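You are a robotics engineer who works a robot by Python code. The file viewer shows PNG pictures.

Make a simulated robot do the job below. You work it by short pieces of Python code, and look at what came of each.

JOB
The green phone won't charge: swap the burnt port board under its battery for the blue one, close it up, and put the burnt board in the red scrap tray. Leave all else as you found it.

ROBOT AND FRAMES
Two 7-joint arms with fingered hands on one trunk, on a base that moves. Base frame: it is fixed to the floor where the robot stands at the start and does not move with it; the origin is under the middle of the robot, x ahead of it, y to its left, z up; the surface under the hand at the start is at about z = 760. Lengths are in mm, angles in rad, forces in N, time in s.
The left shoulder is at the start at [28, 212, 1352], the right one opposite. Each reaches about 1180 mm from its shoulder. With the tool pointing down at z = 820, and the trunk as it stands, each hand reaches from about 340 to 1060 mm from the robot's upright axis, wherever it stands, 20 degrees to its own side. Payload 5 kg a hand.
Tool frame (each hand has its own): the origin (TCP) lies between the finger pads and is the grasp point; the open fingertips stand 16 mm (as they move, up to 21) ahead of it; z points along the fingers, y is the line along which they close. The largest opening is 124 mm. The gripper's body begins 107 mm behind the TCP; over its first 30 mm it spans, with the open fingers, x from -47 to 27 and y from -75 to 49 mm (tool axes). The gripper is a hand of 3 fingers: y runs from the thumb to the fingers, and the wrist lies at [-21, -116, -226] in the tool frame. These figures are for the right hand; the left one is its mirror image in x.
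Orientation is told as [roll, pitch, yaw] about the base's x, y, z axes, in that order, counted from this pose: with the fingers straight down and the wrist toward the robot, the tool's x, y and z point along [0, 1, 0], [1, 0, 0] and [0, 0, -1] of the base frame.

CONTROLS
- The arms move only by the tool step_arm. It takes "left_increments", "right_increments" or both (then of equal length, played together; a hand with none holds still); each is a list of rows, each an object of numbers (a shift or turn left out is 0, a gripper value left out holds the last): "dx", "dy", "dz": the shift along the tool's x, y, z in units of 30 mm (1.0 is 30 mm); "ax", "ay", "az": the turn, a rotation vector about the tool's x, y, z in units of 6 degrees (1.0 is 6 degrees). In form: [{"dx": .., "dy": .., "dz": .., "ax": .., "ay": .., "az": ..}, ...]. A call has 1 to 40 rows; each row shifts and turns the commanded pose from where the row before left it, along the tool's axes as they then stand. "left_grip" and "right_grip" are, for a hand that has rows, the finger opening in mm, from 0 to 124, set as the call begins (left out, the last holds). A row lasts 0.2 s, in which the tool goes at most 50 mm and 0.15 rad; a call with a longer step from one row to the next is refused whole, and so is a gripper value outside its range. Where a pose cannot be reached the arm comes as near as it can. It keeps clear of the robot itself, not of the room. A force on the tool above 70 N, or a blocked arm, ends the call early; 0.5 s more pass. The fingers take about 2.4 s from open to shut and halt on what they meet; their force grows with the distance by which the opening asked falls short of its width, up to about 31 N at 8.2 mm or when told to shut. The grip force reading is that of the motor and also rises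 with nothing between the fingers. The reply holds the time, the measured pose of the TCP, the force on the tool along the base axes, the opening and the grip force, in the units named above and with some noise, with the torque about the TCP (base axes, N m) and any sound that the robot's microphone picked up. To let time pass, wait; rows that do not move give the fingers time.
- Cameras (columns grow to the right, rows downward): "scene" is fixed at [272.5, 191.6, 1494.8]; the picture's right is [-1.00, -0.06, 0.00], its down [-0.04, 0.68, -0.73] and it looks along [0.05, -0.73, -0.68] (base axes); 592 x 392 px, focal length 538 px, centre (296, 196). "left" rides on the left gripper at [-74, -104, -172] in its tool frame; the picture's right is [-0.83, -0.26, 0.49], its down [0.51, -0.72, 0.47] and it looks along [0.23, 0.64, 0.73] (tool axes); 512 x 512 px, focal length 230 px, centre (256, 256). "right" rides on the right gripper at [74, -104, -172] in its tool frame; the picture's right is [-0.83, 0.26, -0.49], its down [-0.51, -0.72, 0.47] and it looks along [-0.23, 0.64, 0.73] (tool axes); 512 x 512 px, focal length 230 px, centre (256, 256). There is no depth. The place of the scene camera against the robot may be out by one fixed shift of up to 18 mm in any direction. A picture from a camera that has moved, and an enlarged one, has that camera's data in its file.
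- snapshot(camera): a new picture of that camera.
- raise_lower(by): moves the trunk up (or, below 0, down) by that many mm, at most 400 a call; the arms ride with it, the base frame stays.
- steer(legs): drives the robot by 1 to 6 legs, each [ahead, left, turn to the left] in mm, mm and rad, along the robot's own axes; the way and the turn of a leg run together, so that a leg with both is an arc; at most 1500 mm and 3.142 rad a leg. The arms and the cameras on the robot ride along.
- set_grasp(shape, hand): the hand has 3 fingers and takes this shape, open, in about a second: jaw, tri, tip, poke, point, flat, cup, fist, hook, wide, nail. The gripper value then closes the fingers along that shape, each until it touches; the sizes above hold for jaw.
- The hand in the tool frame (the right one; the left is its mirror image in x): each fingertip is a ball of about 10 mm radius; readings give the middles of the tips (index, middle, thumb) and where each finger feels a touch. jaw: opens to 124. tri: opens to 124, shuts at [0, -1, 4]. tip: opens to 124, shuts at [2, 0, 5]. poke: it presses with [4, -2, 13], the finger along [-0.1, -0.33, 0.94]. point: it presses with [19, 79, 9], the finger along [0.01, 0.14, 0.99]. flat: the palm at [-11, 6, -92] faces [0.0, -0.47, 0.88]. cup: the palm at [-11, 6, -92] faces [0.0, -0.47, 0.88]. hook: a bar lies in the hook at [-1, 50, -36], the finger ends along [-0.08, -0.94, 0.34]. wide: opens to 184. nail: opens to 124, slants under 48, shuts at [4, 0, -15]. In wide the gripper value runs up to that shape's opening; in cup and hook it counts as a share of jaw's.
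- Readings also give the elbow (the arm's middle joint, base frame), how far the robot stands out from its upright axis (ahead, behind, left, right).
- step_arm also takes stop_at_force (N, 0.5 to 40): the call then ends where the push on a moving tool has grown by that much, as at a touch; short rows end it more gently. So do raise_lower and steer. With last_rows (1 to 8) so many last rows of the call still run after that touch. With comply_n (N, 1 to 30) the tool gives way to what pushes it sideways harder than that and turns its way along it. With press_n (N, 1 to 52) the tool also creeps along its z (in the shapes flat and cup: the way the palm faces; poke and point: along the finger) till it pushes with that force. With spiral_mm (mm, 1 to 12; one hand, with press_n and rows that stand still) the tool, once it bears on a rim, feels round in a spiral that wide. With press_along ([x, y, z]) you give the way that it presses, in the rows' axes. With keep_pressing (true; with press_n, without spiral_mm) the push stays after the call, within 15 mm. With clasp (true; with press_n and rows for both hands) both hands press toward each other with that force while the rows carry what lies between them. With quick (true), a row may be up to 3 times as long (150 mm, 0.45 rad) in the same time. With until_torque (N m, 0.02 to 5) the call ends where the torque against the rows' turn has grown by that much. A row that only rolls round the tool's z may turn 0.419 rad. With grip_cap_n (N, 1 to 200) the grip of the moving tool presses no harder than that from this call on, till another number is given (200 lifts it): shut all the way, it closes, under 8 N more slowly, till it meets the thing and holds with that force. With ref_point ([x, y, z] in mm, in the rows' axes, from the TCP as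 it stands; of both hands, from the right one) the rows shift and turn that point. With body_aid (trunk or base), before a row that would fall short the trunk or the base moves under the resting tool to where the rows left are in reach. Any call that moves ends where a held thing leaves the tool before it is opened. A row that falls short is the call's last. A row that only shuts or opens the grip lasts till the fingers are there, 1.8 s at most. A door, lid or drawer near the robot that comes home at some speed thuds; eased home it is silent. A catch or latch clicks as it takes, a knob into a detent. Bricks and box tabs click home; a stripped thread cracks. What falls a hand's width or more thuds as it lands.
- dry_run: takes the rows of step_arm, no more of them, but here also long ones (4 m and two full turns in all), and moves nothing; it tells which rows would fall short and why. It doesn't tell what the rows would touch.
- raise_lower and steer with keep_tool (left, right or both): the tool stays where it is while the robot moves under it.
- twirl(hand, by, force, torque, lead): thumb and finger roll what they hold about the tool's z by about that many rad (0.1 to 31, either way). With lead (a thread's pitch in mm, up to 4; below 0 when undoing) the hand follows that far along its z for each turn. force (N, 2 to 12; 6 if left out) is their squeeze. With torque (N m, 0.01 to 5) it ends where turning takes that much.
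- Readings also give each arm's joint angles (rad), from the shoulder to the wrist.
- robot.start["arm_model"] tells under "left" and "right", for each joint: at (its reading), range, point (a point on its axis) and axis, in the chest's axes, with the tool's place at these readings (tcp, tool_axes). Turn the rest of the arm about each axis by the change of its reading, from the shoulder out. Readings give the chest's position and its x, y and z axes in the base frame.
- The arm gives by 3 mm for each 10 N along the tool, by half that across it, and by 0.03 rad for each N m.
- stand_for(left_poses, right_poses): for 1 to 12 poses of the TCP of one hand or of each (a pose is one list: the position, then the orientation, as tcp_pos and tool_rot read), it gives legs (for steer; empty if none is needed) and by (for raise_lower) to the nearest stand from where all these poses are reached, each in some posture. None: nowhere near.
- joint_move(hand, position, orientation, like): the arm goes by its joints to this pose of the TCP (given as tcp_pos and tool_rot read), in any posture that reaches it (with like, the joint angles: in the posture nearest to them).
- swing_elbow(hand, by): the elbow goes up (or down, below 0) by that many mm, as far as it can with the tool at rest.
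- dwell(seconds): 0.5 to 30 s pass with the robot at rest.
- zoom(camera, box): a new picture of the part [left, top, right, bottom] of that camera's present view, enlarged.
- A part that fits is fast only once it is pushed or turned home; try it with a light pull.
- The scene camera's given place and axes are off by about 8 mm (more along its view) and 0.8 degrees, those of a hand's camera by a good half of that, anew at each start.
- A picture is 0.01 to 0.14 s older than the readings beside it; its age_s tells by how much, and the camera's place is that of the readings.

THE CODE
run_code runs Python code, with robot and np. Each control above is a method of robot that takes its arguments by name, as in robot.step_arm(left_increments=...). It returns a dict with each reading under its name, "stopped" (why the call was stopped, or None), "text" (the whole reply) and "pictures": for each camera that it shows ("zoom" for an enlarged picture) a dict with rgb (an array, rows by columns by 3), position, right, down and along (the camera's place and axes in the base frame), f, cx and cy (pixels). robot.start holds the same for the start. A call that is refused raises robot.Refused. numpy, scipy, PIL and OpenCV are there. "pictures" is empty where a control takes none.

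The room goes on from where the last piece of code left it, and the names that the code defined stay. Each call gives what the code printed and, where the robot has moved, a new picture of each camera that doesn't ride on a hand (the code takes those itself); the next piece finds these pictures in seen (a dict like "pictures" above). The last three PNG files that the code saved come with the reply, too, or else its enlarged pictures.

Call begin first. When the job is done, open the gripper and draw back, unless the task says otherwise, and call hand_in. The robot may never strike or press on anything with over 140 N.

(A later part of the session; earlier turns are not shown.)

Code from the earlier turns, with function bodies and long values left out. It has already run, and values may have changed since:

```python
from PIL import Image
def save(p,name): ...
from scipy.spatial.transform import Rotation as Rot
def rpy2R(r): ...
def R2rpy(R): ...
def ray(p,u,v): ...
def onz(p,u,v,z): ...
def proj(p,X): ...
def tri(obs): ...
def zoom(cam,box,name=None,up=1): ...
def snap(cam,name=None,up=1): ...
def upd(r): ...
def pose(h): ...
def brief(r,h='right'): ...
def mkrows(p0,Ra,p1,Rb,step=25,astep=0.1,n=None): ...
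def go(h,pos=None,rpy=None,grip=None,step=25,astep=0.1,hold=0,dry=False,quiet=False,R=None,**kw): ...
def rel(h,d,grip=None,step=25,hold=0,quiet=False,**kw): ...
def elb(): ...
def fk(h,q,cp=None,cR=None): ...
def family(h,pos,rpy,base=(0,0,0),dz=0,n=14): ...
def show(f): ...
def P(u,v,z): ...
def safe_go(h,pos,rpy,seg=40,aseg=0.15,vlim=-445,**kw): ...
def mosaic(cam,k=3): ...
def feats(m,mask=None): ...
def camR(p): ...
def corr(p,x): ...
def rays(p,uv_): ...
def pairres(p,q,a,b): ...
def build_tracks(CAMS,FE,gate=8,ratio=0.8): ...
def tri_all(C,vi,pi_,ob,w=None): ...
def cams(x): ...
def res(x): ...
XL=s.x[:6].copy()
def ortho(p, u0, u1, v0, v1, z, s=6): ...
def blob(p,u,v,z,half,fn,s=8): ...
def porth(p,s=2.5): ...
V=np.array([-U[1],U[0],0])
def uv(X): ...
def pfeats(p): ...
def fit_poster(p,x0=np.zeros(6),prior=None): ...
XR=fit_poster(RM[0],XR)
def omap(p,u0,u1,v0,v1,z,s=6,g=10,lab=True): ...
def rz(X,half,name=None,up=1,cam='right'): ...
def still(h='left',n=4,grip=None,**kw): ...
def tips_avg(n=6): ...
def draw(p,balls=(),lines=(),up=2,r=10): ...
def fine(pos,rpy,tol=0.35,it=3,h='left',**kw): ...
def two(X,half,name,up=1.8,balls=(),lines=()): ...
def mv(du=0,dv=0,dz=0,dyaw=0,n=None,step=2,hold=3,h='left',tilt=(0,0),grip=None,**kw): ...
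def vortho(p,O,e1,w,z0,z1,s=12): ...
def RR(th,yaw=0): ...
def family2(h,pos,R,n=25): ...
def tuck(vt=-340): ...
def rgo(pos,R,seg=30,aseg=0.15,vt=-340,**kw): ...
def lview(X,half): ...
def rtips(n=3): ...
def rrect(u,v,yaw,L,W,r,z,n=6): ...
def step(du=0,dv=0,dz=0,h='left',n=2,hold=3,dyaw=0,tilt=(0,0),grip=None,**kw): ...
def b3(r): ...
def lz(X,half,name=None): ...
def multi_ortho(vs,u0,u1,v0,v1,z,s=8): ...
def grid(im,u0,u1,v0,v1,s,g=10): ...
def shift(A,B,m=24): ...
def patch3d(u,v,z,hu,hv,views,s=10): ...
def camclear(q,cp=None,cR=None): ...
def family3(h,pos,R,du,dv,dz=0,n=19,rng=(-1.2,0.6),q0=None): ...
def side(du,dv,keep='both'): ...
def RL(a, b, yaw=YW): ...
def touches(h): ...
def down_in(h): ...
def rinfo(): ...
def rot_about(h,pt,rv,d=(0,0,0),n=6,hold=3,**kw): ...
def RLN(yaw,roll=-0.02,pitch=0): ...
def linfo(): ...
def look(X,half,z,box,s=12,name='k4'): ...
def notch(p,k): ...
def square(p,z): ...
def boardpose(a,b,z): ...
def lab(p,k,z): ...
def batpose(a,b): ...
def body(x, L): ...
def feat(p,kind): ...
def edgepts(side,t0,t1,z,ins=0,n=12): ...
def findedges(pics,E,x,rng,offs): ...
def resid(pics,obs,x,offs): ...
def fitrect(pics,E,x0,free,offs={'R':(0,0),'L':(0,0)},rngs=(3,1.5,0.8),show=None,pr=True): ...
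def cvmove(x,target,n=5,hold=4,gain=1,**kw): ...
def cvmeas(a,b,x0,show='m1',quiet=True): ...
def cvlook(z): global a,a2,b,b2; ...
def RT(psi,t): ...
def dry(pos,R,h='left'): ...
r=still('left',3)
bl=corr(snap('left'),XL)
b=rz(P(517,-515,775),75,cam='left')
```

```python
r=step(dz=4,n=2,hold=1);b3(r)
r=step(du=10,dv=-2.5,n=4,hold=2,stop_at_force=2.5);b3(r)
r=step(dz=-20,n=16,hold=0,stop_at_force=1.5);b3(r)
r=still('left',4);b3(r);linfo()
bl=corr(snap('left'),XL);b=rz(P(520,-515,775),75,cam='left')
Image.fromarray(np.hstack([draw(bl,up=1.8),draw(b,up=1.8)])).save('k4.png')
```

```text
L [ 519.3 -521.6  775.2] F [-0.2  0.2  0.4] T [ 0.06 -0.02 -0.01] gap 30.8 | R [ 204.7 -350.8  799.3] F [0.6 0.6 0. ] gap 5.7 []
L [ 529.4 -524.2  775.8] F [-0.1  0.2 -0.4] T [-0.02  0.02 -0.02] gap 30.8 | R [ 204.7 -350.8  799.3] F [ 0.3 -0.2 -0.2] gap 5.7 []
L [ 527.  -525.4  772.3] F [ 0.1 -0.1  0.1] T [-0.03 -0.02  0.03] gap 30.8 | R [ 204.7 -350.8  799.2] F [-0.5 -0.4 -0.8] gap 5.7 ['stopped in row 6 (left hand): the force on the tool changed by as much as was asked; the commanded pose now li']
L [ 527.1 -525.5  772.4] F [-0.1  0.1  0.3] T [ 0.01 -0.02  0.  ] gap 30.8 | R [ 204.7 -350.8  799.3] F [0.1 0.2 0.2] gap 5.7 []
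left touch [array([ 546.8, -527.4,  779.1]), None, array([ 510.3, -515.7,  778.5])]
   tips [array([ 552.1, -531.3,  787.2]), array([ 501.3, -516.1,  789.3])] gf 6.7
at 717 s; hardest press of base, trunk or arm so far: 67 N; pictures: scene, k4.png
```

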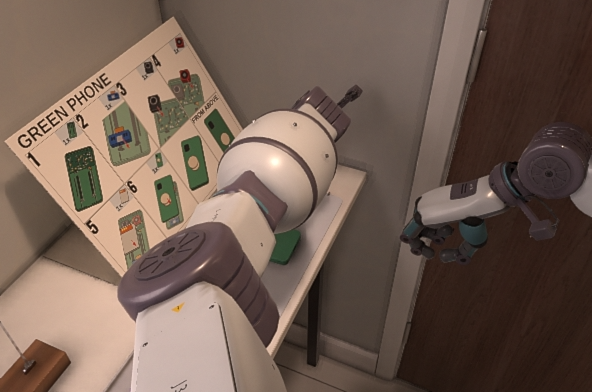

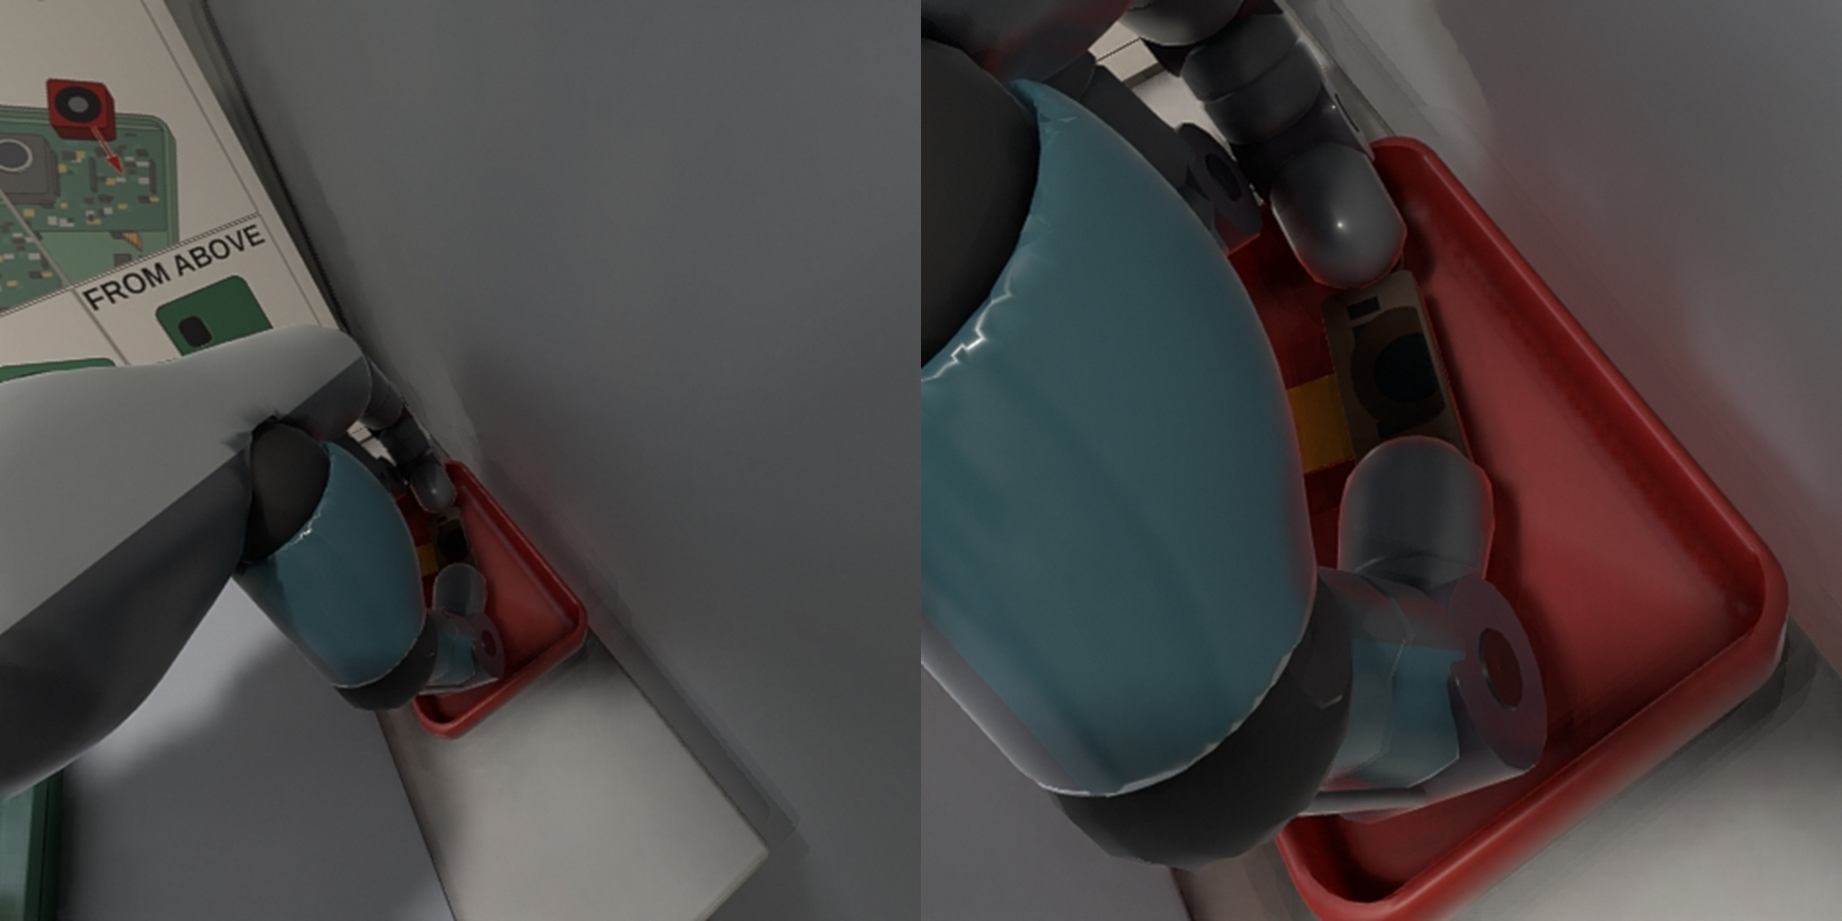

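```python
r=still('left',8,press_n=3,press_along=down_in('left'));b3(r)
Ts=[];Fs=[]
for i in range(5):
    r=still('left',2);Ts.append(r['left_ft_torque']);Fs.append(r['left_mean force'])
T=uv(np.mean(Ts,0)*1000);F=uv(np.mean(Fs,0));print('T',T,'F',F,'contact offset u,v',-T[1]/F[2],T[0]/F[2]);b3(r);linfo()
bl=corr(snap('left'),XL);b=rz(P(530,-520,775),60,cam='left')
a=rz(P(520,-515,785),85)
Image.fromarray(np.hstack([draw(a,up=1.8),draw(b,up=1.8)])).save('k4.png')
```

```text
L [ 528.2 -525.8  771.3] F [ 0.1 -0.   2.8] T [-0.04 -0.16  0.01] gap 30.8 | R [ 204.5 -350.7  799.4] F [ 0.  -0.2 -0.1] gap 5.7 []
T [ -28.9 -156.9   10. ] F [0.5 0.1 3.7] contact offset u,v 42.4054054054054 -7.81081081081081
L [ 528.4 -525.5  771.1] F [0.3 0.3 3.5] T [-0.01 -0.12  0.  ] gap 30.9 | R [ 204.5 -350.6  799.4] F [ 0.1  0.4 -0.3] gap 5.7 []
left touch [array([ 547.7, -527.7,  777.6]), None, array([ 511.7, -517. ,  777. ])]
   tips [array([ 552.3, -530.8,  786.4]), array([ 502.6, -515.8,  786.7])] gf 6.9
at 722 s; hardest press of base, trunk or arm so far: 67 N; pictures: scene, k4.png
```

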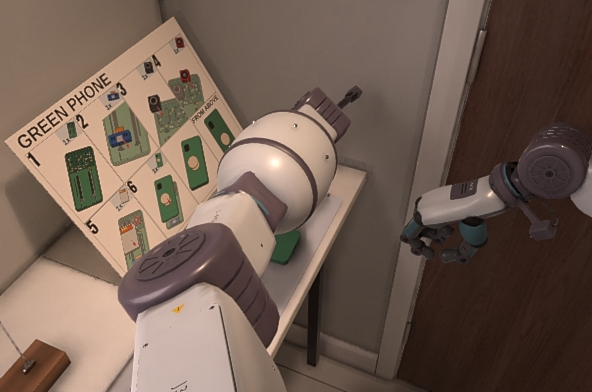

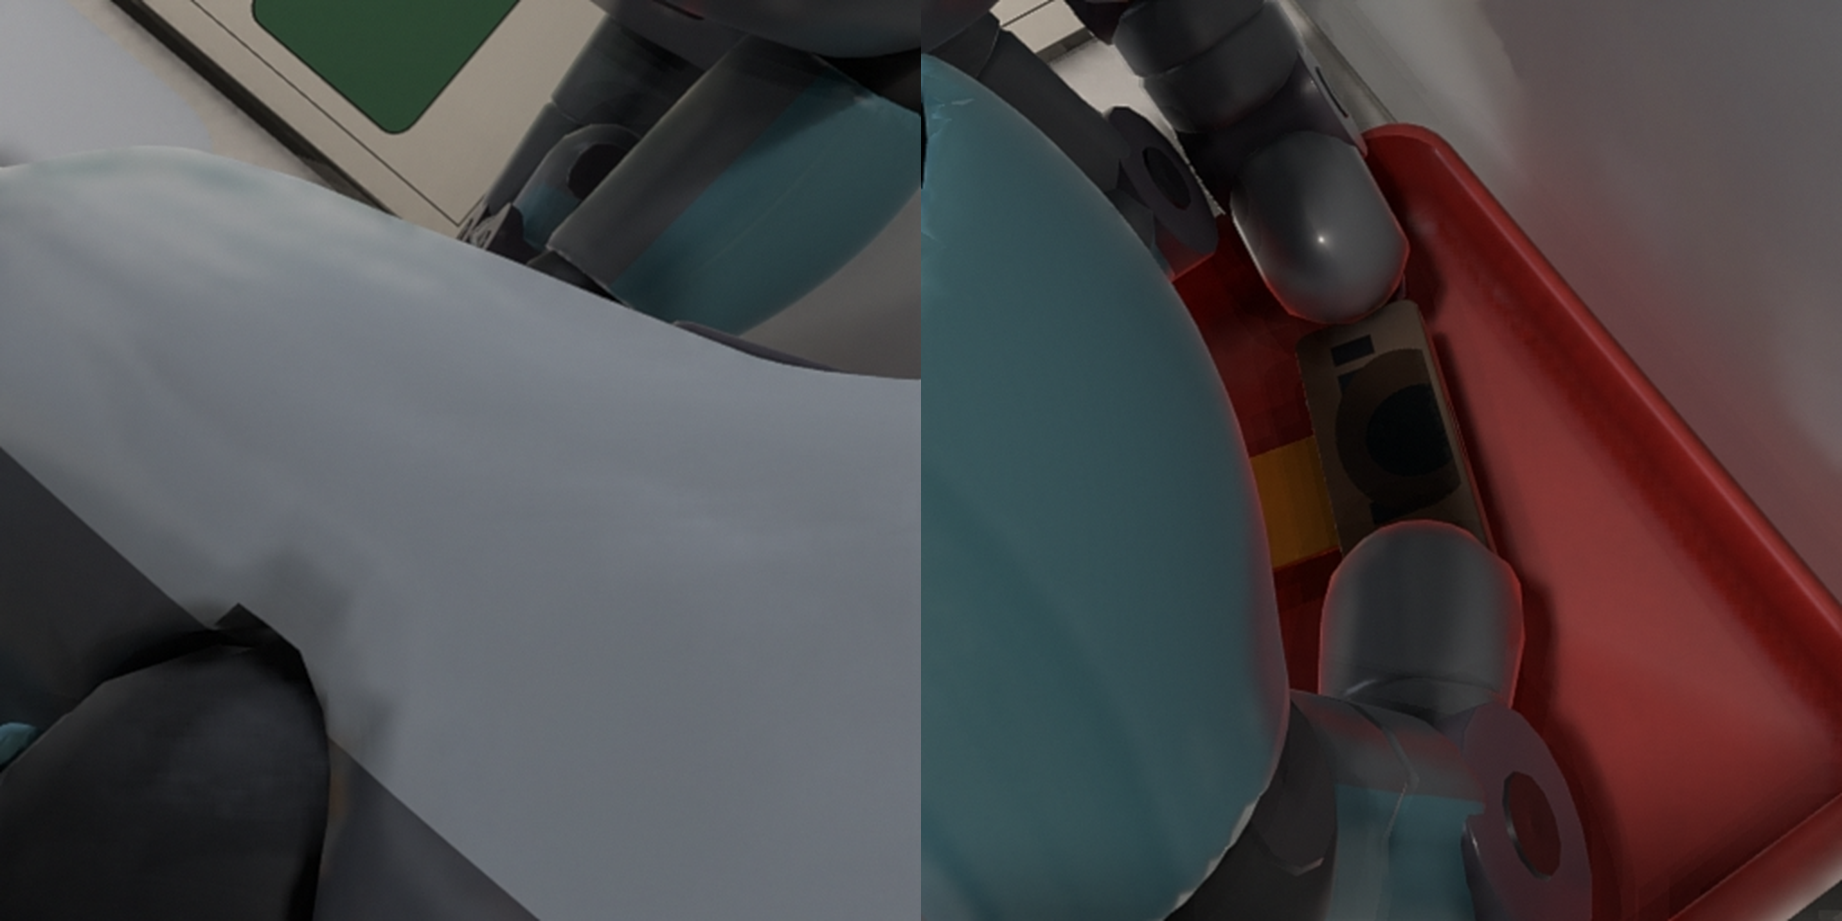

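```python
r=step(dz=10,n=3,hold=1);b3(r)
Rt=Rot.from_rotvec(V*0.18).as_matrix()@RLN(1.3,pitch=0.35)
print(dry(P(509,-521,760),Rt))
r=go('left',P(509,-521,782),R=Rt,hold=3,quiet=True,step=4,astep=0.03,stop_at_force=3);b3(r);elb()
r=step(dz=-24,n=18,hold=0,stop_at_force=1.5);b3(r)
r=still('left',4);b3(r);linfo()
bl=corr(snap('left'),XL);b=rz(P(515,-520,772),65,cam='left')
Image.fromarray(np.hstack([draw(bl,up=1.8),draw(b,up=1.8)])).save('k4.png')
```

```text
L [ 529.5 -524.7  780.2] F [ 0.7  0.6 -0.3] T [ 0.02 -0.02 -0.01] gap 30.9 | R [ 204.9 -350.7  799.4] F [-0.3  0.2  0.5] gap 5.7 []
every row is in reach
L [ 507.7 -521.8  782. ] F [ 0.1  0.5 -0. ] T [ 0.03 -0.02  0.02] gap 30.9 | R [ 204.7 -350.8  799.2] F [ 0.1 -0.3 -0. ] gap 5.7 []
left elbow [ 386.4  -98.  1072.9] u,v 397 38 q [1.461, -0.346, -1.45, 0.792, 0.579, -0.981, 1.564]
right elbow [-399.2 -134.   973.3] u,v -331 -260 q [-0.241, 0.672, 0.456, 2.293, 0.969, -1.127, -0.278]
L [ 508.6 -521.4  767.5] F [-0.4 -0.8  0.8] T [-0.   -0.05 -0.03] gap 30.9 | R [ 204.5 -350.7  799.2] F [ 0.5 -0.3 -0.4] gap 5.7 ['stopped in row 14 (left hand): the force on the tool changed by as much as was asked; the commanded pose now l']
L [ 508.5 -521.5  767.6] F [-0.8  0.   0.7] T [ 0.03 -0.04  0.02] gap 30.9 | R [ 204.7 -350.8  799.3] F [0.1 0.1 0.3] gap 5.7 []
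left touch [array([ 528.5, -523.3,  770.4]), None, array([ 491.6, -511.6,  775.3])]
   tips [array([ 534.8, -526.6,  778.4]), array([ 485.9, -511.8,  787.5])] gf 6.5
at 729 s; hardest press of base, trunk or arm so far: 67 N; pictures: scene, k4.png
```

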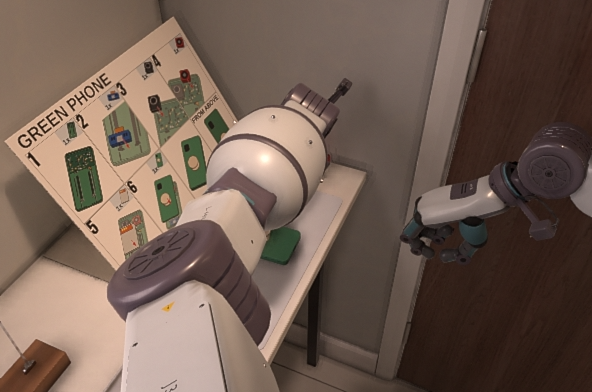

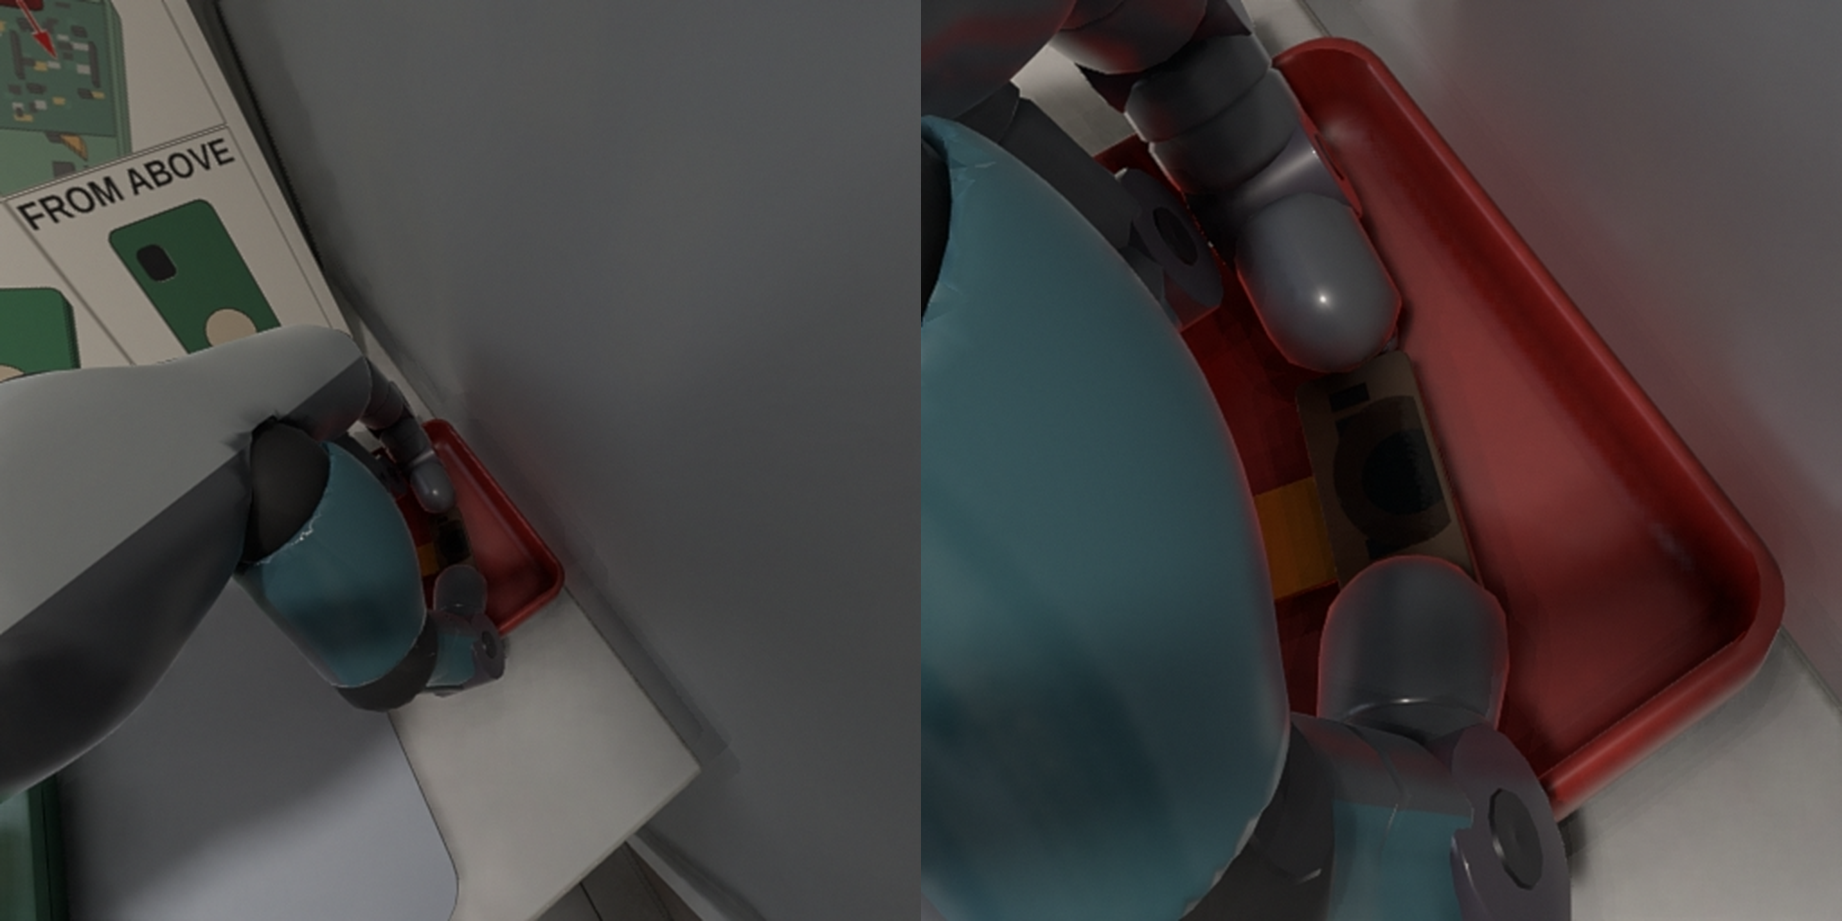

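```python
r=step(dz=0.8,n=1,hold=1);b3(r)
r=still('left',6,grip=38);b3(r);linfo()
r=step(du=-1,dz=12,n=5,hold=1);b3(r)
r=step(dv=8,dz=25,n=4,hold=1);b3(r)
r=go('left',P(505,-430,845),R=RLN(1.2,pitch=0.4),hold=3,quiet=True,step=14,astep=0.05);b3(r);elb()
bl=corr(snap('left'),XL);b=rz(P(517,-512,772),80,cam='left')
Image.fromarray(np.hstack([draw(bl,up=1.8),draw(b,up=1.8)])).save('k4.png')
Image.fromarray(np.hstack([omap(b,450,590,-570,-460,782,6,10),omap(b,450,590,-570,-460,770,6,10)])).save('m1.png')
```

```text
L [ 508.2 -520.6  768.2] F [ 0.2  0.4 -0.4] T [-0.03 -0.03  0.  ] gap 30.9 | R [ 204.8 -350.8  799.3] F [-0.2  0.2 -0.2] gap 5.7 []
L [ 508.  -520.7  768.5] F [-0.4 -0.   0.6] T [-0.01 -0.06  0.04] gap 38.0 | R [ 204.5 -350.7  799.3] F [ 0.1 -0.   0. ] gap 5.7 []
left touch [array([ 572.7, -526.9,  783.1]), None, array([ 469. , -503.5,  783.6])]
   tips [array([ 538.8, -527.2,  779.4]), array([ 482.9, -510.1,  788.8])] gf 0.0
L [ 508.5 -521.   777.9] F [-0.2  0.3 -0.5] T [ 0.01 -0.06 -0.02] gap 37.9 | R [ 204.7 -350.8  799.2] F [-0.3 -0.5 -0.3] gap 5.7 []
L [ 507.5 -512.8  805. ] F [ 0.8  0.3 -0.6] T [-0.03  0.01 -0.01] gap 37.9 | R [ 204.7 -350.8  799.5] F [0.3 0.5 0.7] gap 5.7 []
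L [ 504.8 -428.7  843.6] F [-0.1  0.3  0. ] T [-0.01  0.01 -0.01] gap 37.9 | R [ 205.2 -351.5  799. ] F [-0.1  0.2  0.1] gap 5.7 []
left elbow [ 509.6  -22.9 1088. ] u,v 488 150 q [1.532, -0.045, -1.567, 1.354, 0.464, -1.105, 1.742]
right elbow [-400.3 -130.7  973.7] u,v -333 -258 q [-0.243, 0.67, 0.45, 2.286, 0.965, -1.126, -0.281]
at 736 s; hardest press of base, trunk or arm so far: 67 N; pictures: scene, k4.png, m1.png
```

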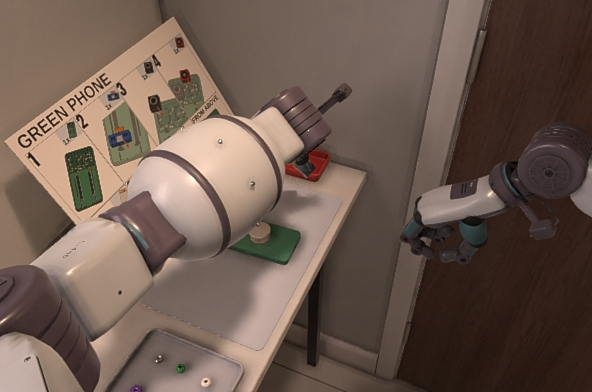

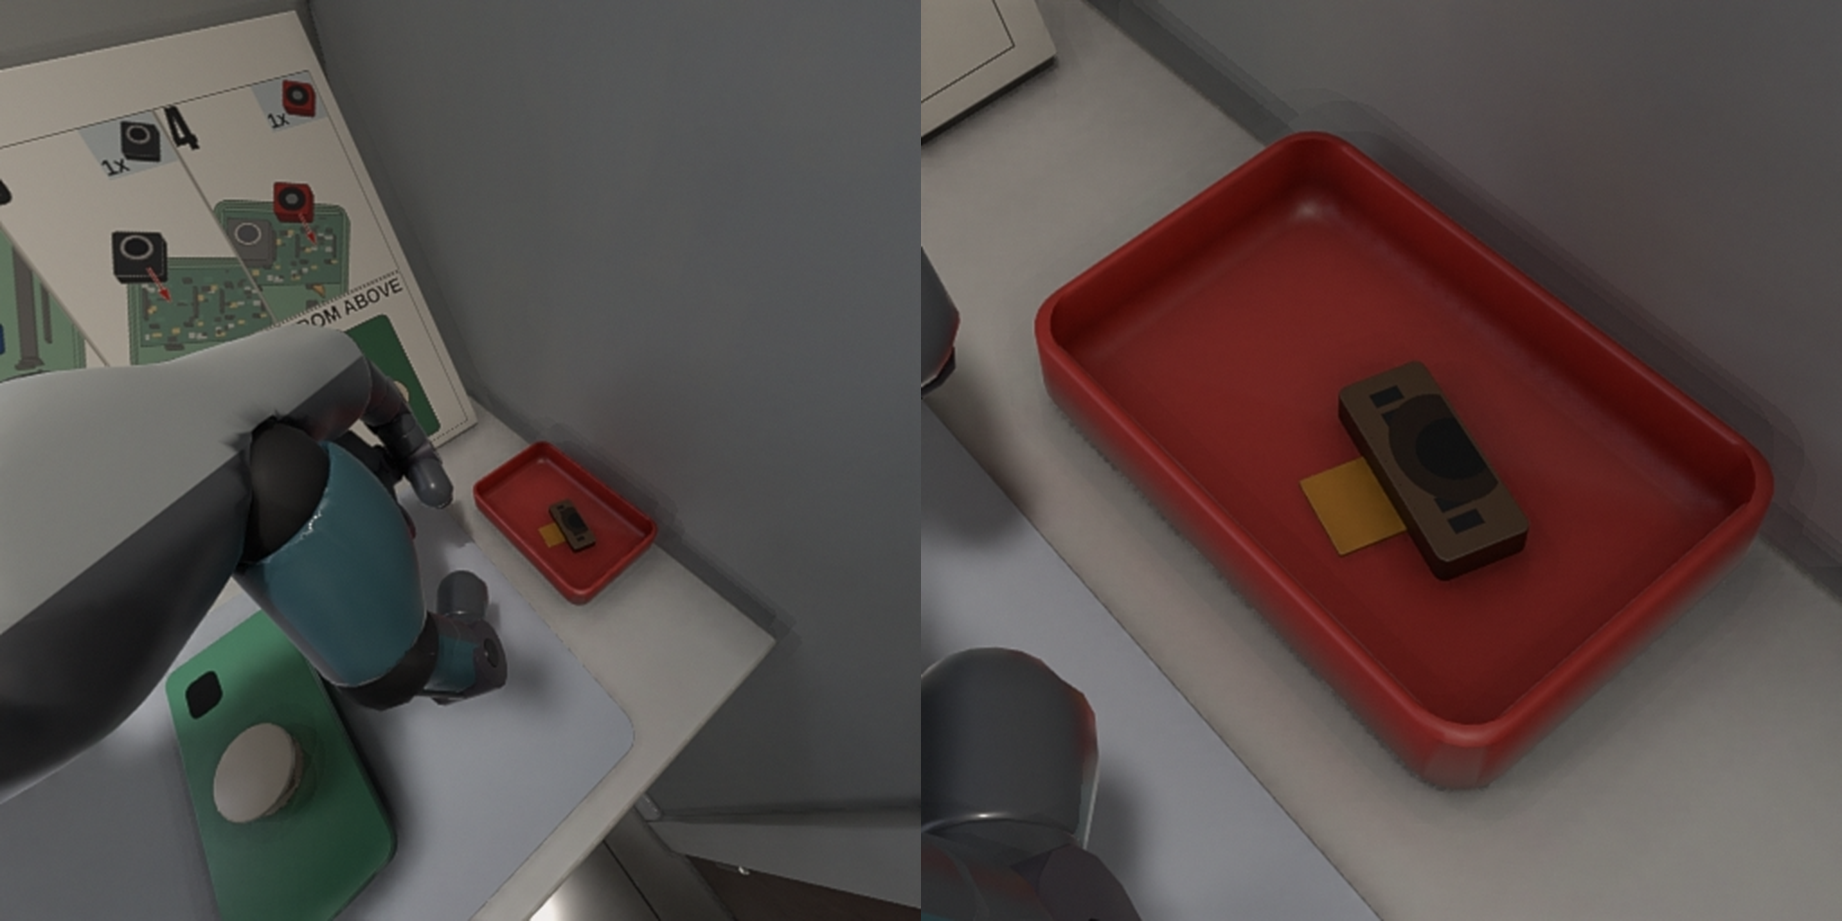

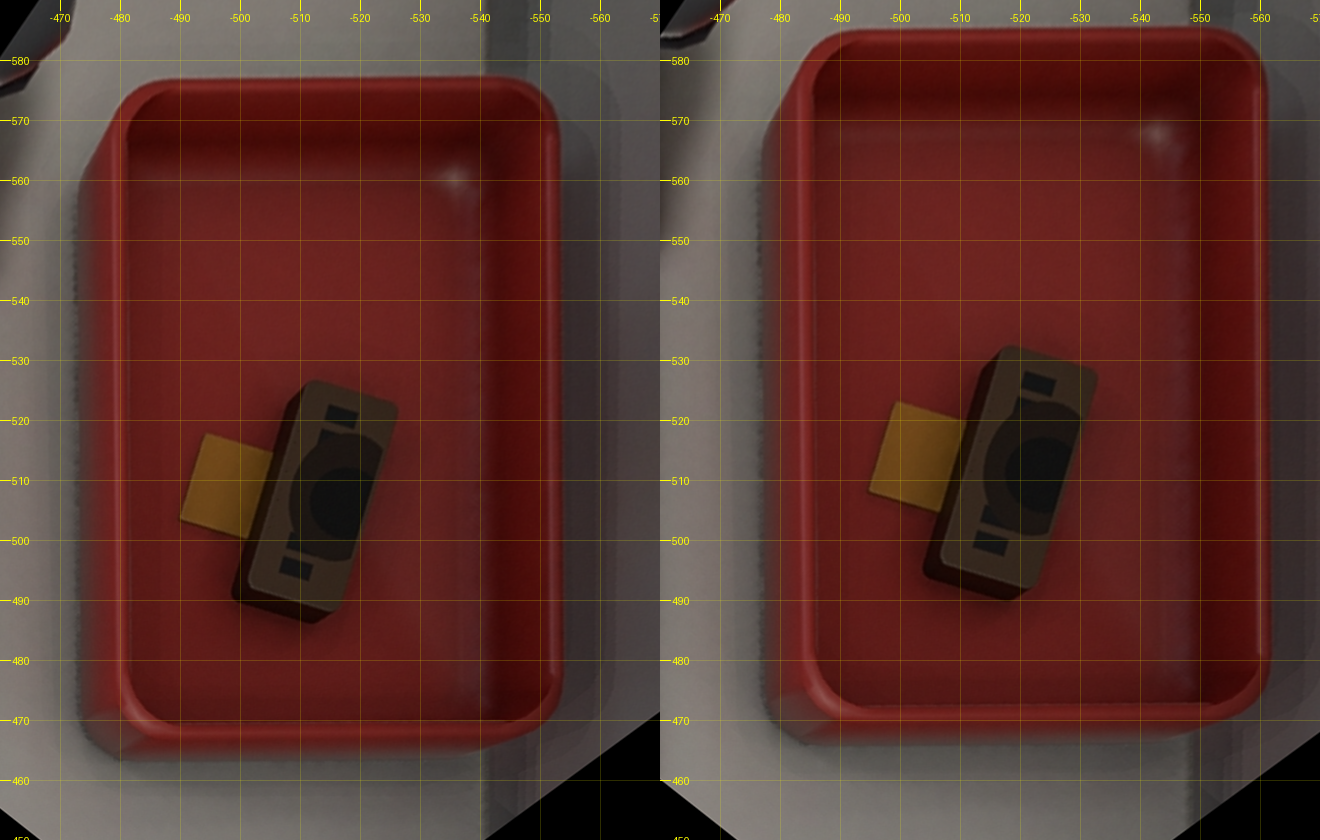

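```python
tg=P(470,-300,900);Rg=RLN(1.0,pitch=0.2);print(dry(tg,Rg))
r=go('left',tg,R=Rg,hold=1,quiet=True,step=18,astep=0.06);b3(r);elb()
tg=P(330,-60,905);Rg=RLN(0.9,pitch=0.0);print(dry(tg,Rg))
r=go('left',tg,R=Rg,hold=2,quiet=True,step=18,astep=0.06);b3(r);elb()
r=still('left',8,grip=90,grip_cap_n=200);b3(r)
r=still('right',8,grip=80);b3(r)
sp=snap('scene');s0=robot.start['pictures']['scene']
Image.fromarray(np.hstack([draw(s0,up=1.55),draw(sp,up=1.55)])).save('m0.png')
bl=corr(snap('left'),XL);br=corr(snap('right'),XR)
Image.fromarray(np.hstack([draw(br,up=1.8),draw(bl,up=1.8)])).save('k4.png')
c=proj(sp,P(514,-380,770)).round().astype(int);z=zoom('scene',[int(c[0]-85),int(c[1]-70),int(c[0]+85),int(c[1]+70)]);Image.fromarray(draw(z,up=2)).save('m1.png')
```

```text
every row is in reach
L [ 471.7 -302.6  901.2] F [-0.1 -0.1  0.1] T [-0.02 -0.02 -0.02] gap 37.9 | R [ 205.2 -351.5  798.9] F [-0.3  0.1  0.9] gap 5.7 []
left elbow [ 594.7   38.1 1137.2] u,v 547 236 q [1.662, 0.168, -1.613, 1.77, 0.602, -1.288, 1.585]
right elbow [-398.7 -134.8  973.6] u,v -330 -261 q [-0.241, 0.67, 0.454, 2.29, 0.967, -1.127, -0.279]
every row is in reach
L [331.1 -58.6 904.5] F [0.1 0.1 0.4] T [-0.02 -0.02 -0.02] gap 37.9 | R [ 205.3 -351.   799.3] F [-0.  -0.   0.1] gap 5.7 []
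left elbow [ 647.7  134.3 1144.8] u,v 565 344 q [1.67, 0.389, -1.796, 2.433, 0.475, -1.691, 1.724]
right elbow [-398.7 -134.8  973.6] u,v -330 -261 q [-0.241, 0.67, 0.452, 2.29, 0.967, -1.127, -0.279]
L [331.  -58.8 904.4] F [ 0.1 -0.2 -0. ] T [-0.04 -0.01  0.03] gap 90.6 | R [ 205.3 -351.2  799.1] F [ 0.1 -0.1  0.1] gap 5.7 []
L [331.  -58.8 904.4] F [-0.   0.1 -0.1] T [-0.    0.01 -0.02] gap 90.6 | R [ 205.3 -351.2  799.1] F [-0.  0.  0.] gap 78.9 []
at 748 s; hardest press of base, trunk or arm so far: 67 N; pictures: scene, m0.png, k4.png, m1.png
```

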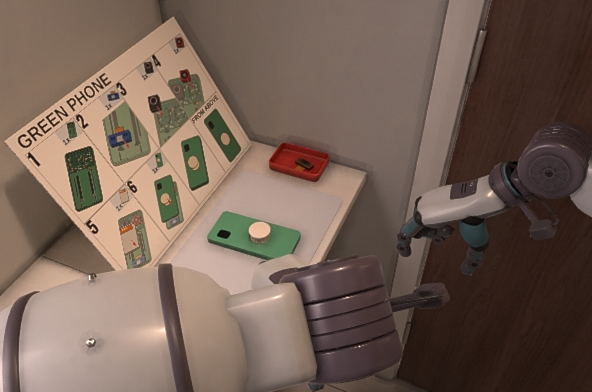

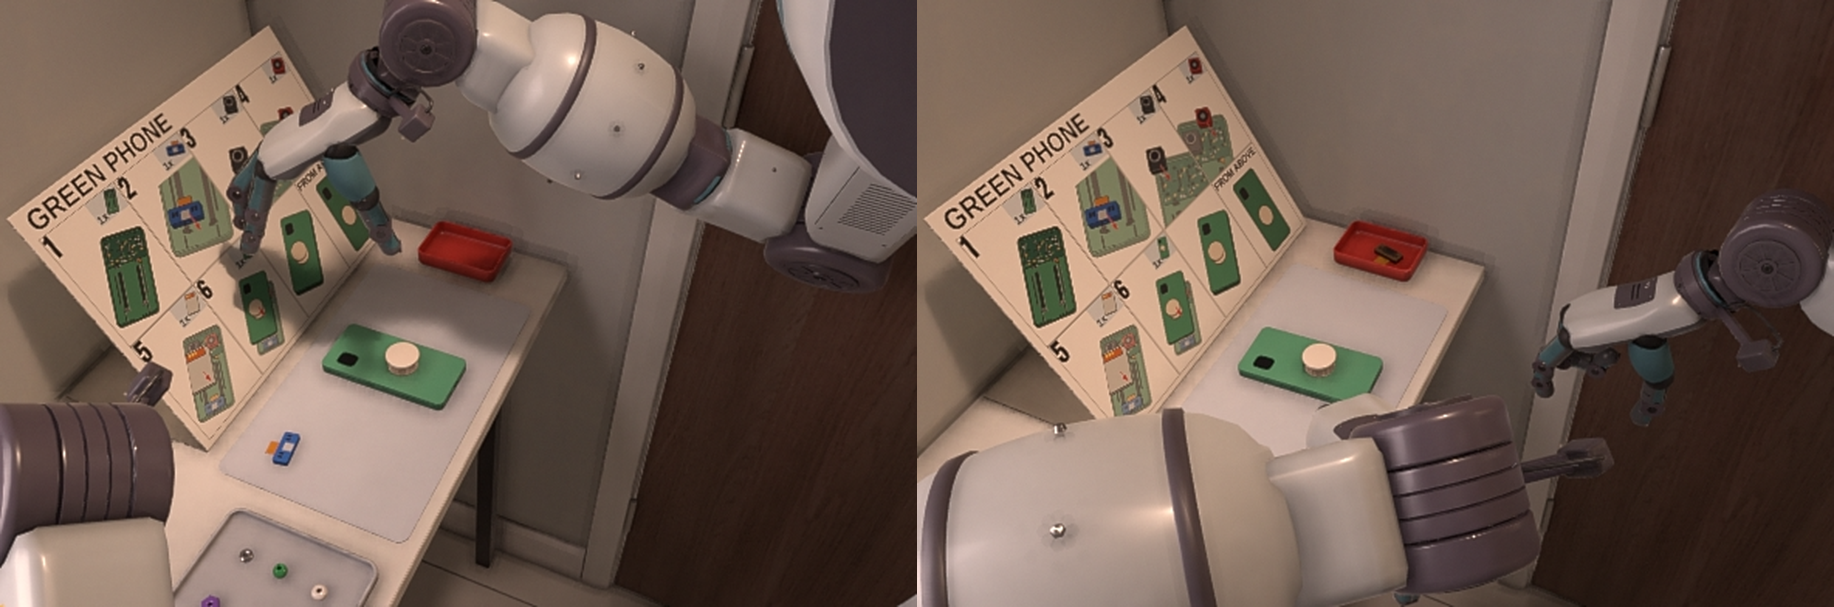

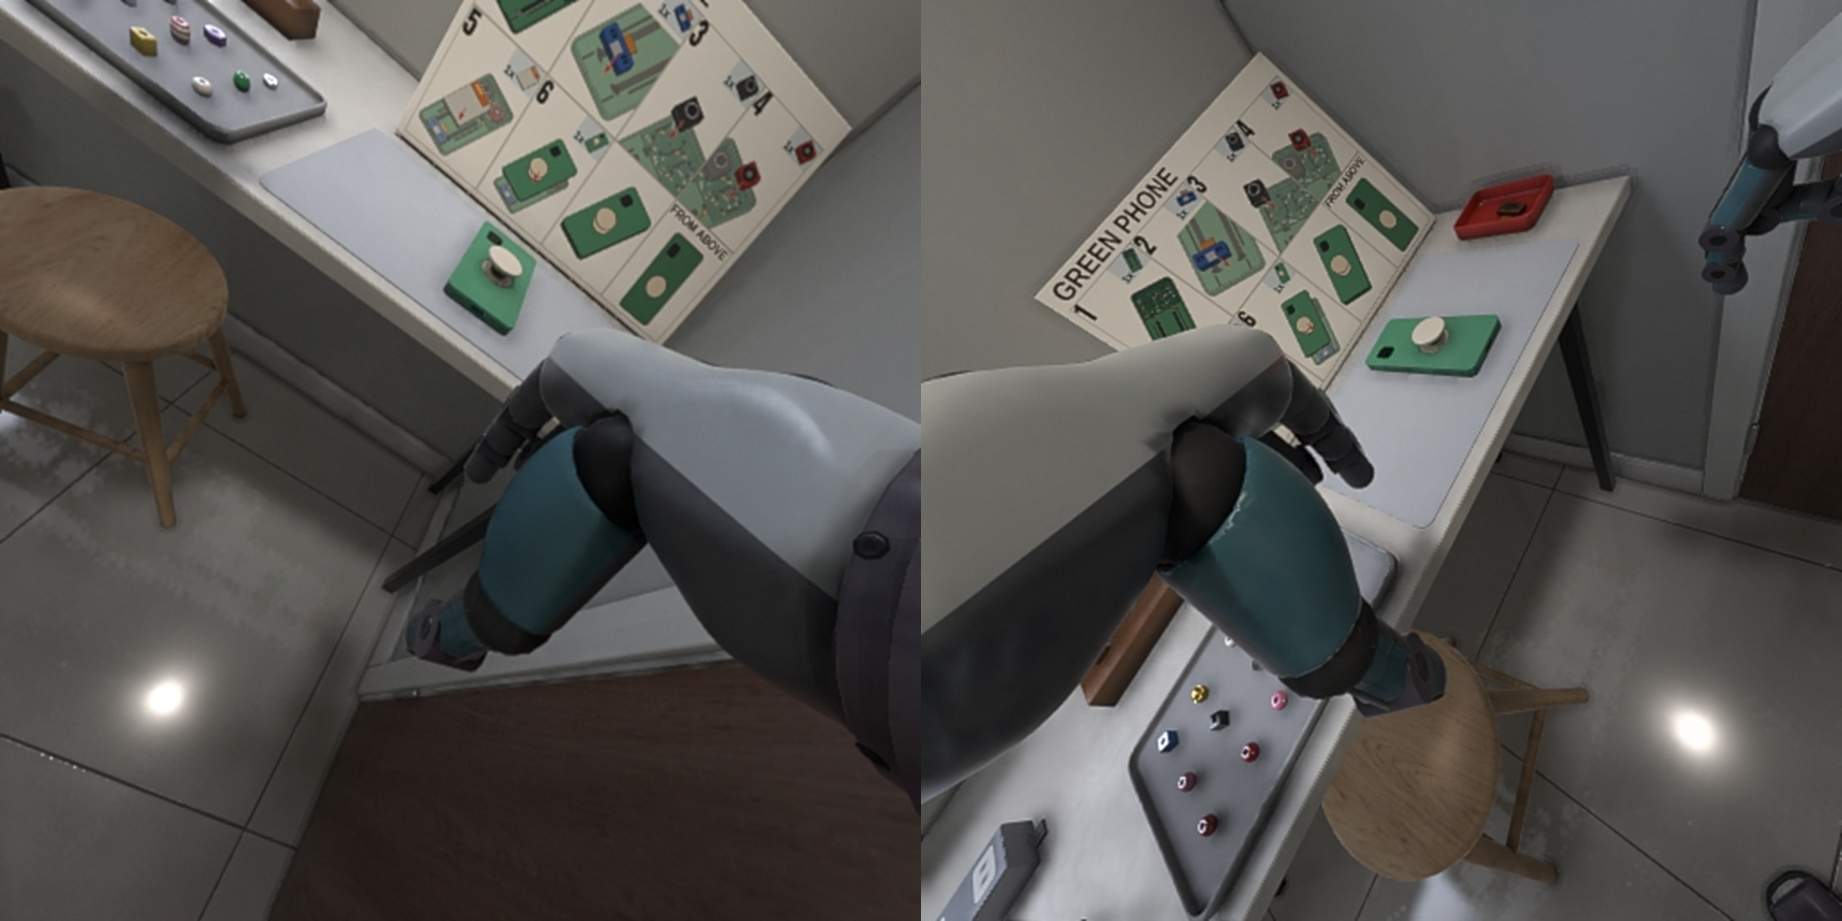

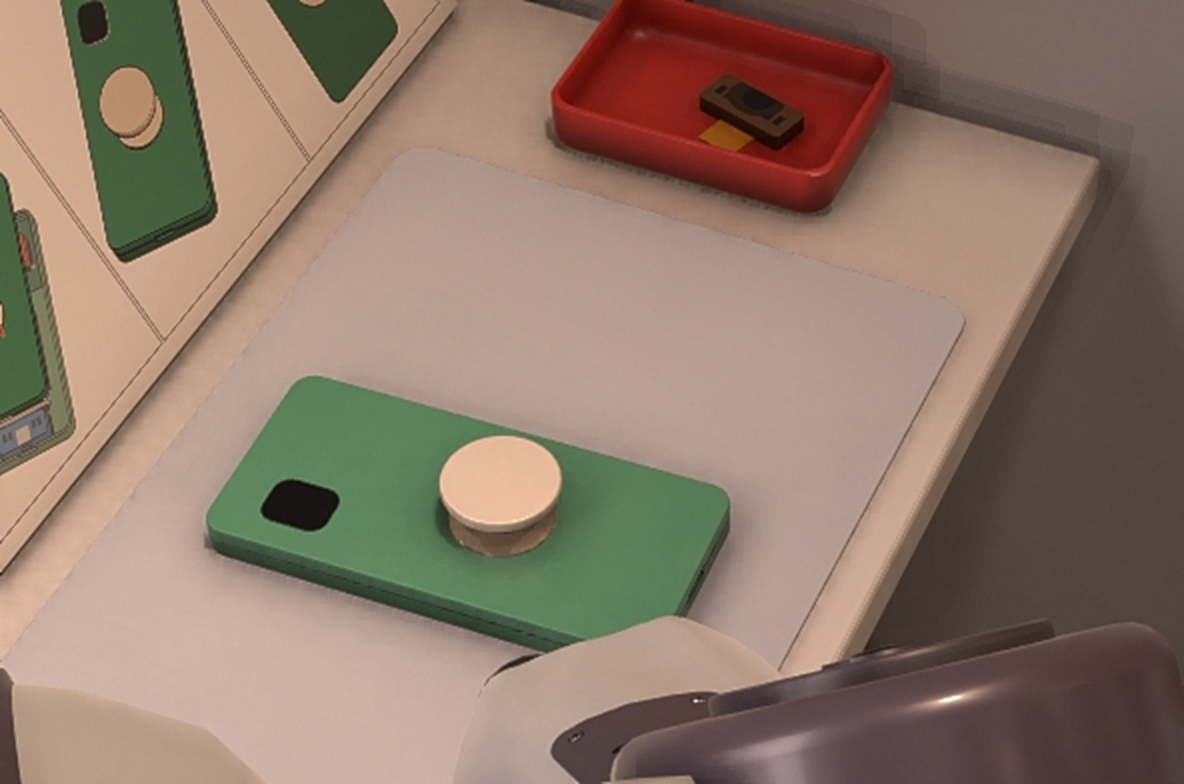

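Request:
hand_in()

```text
Handed in.
```

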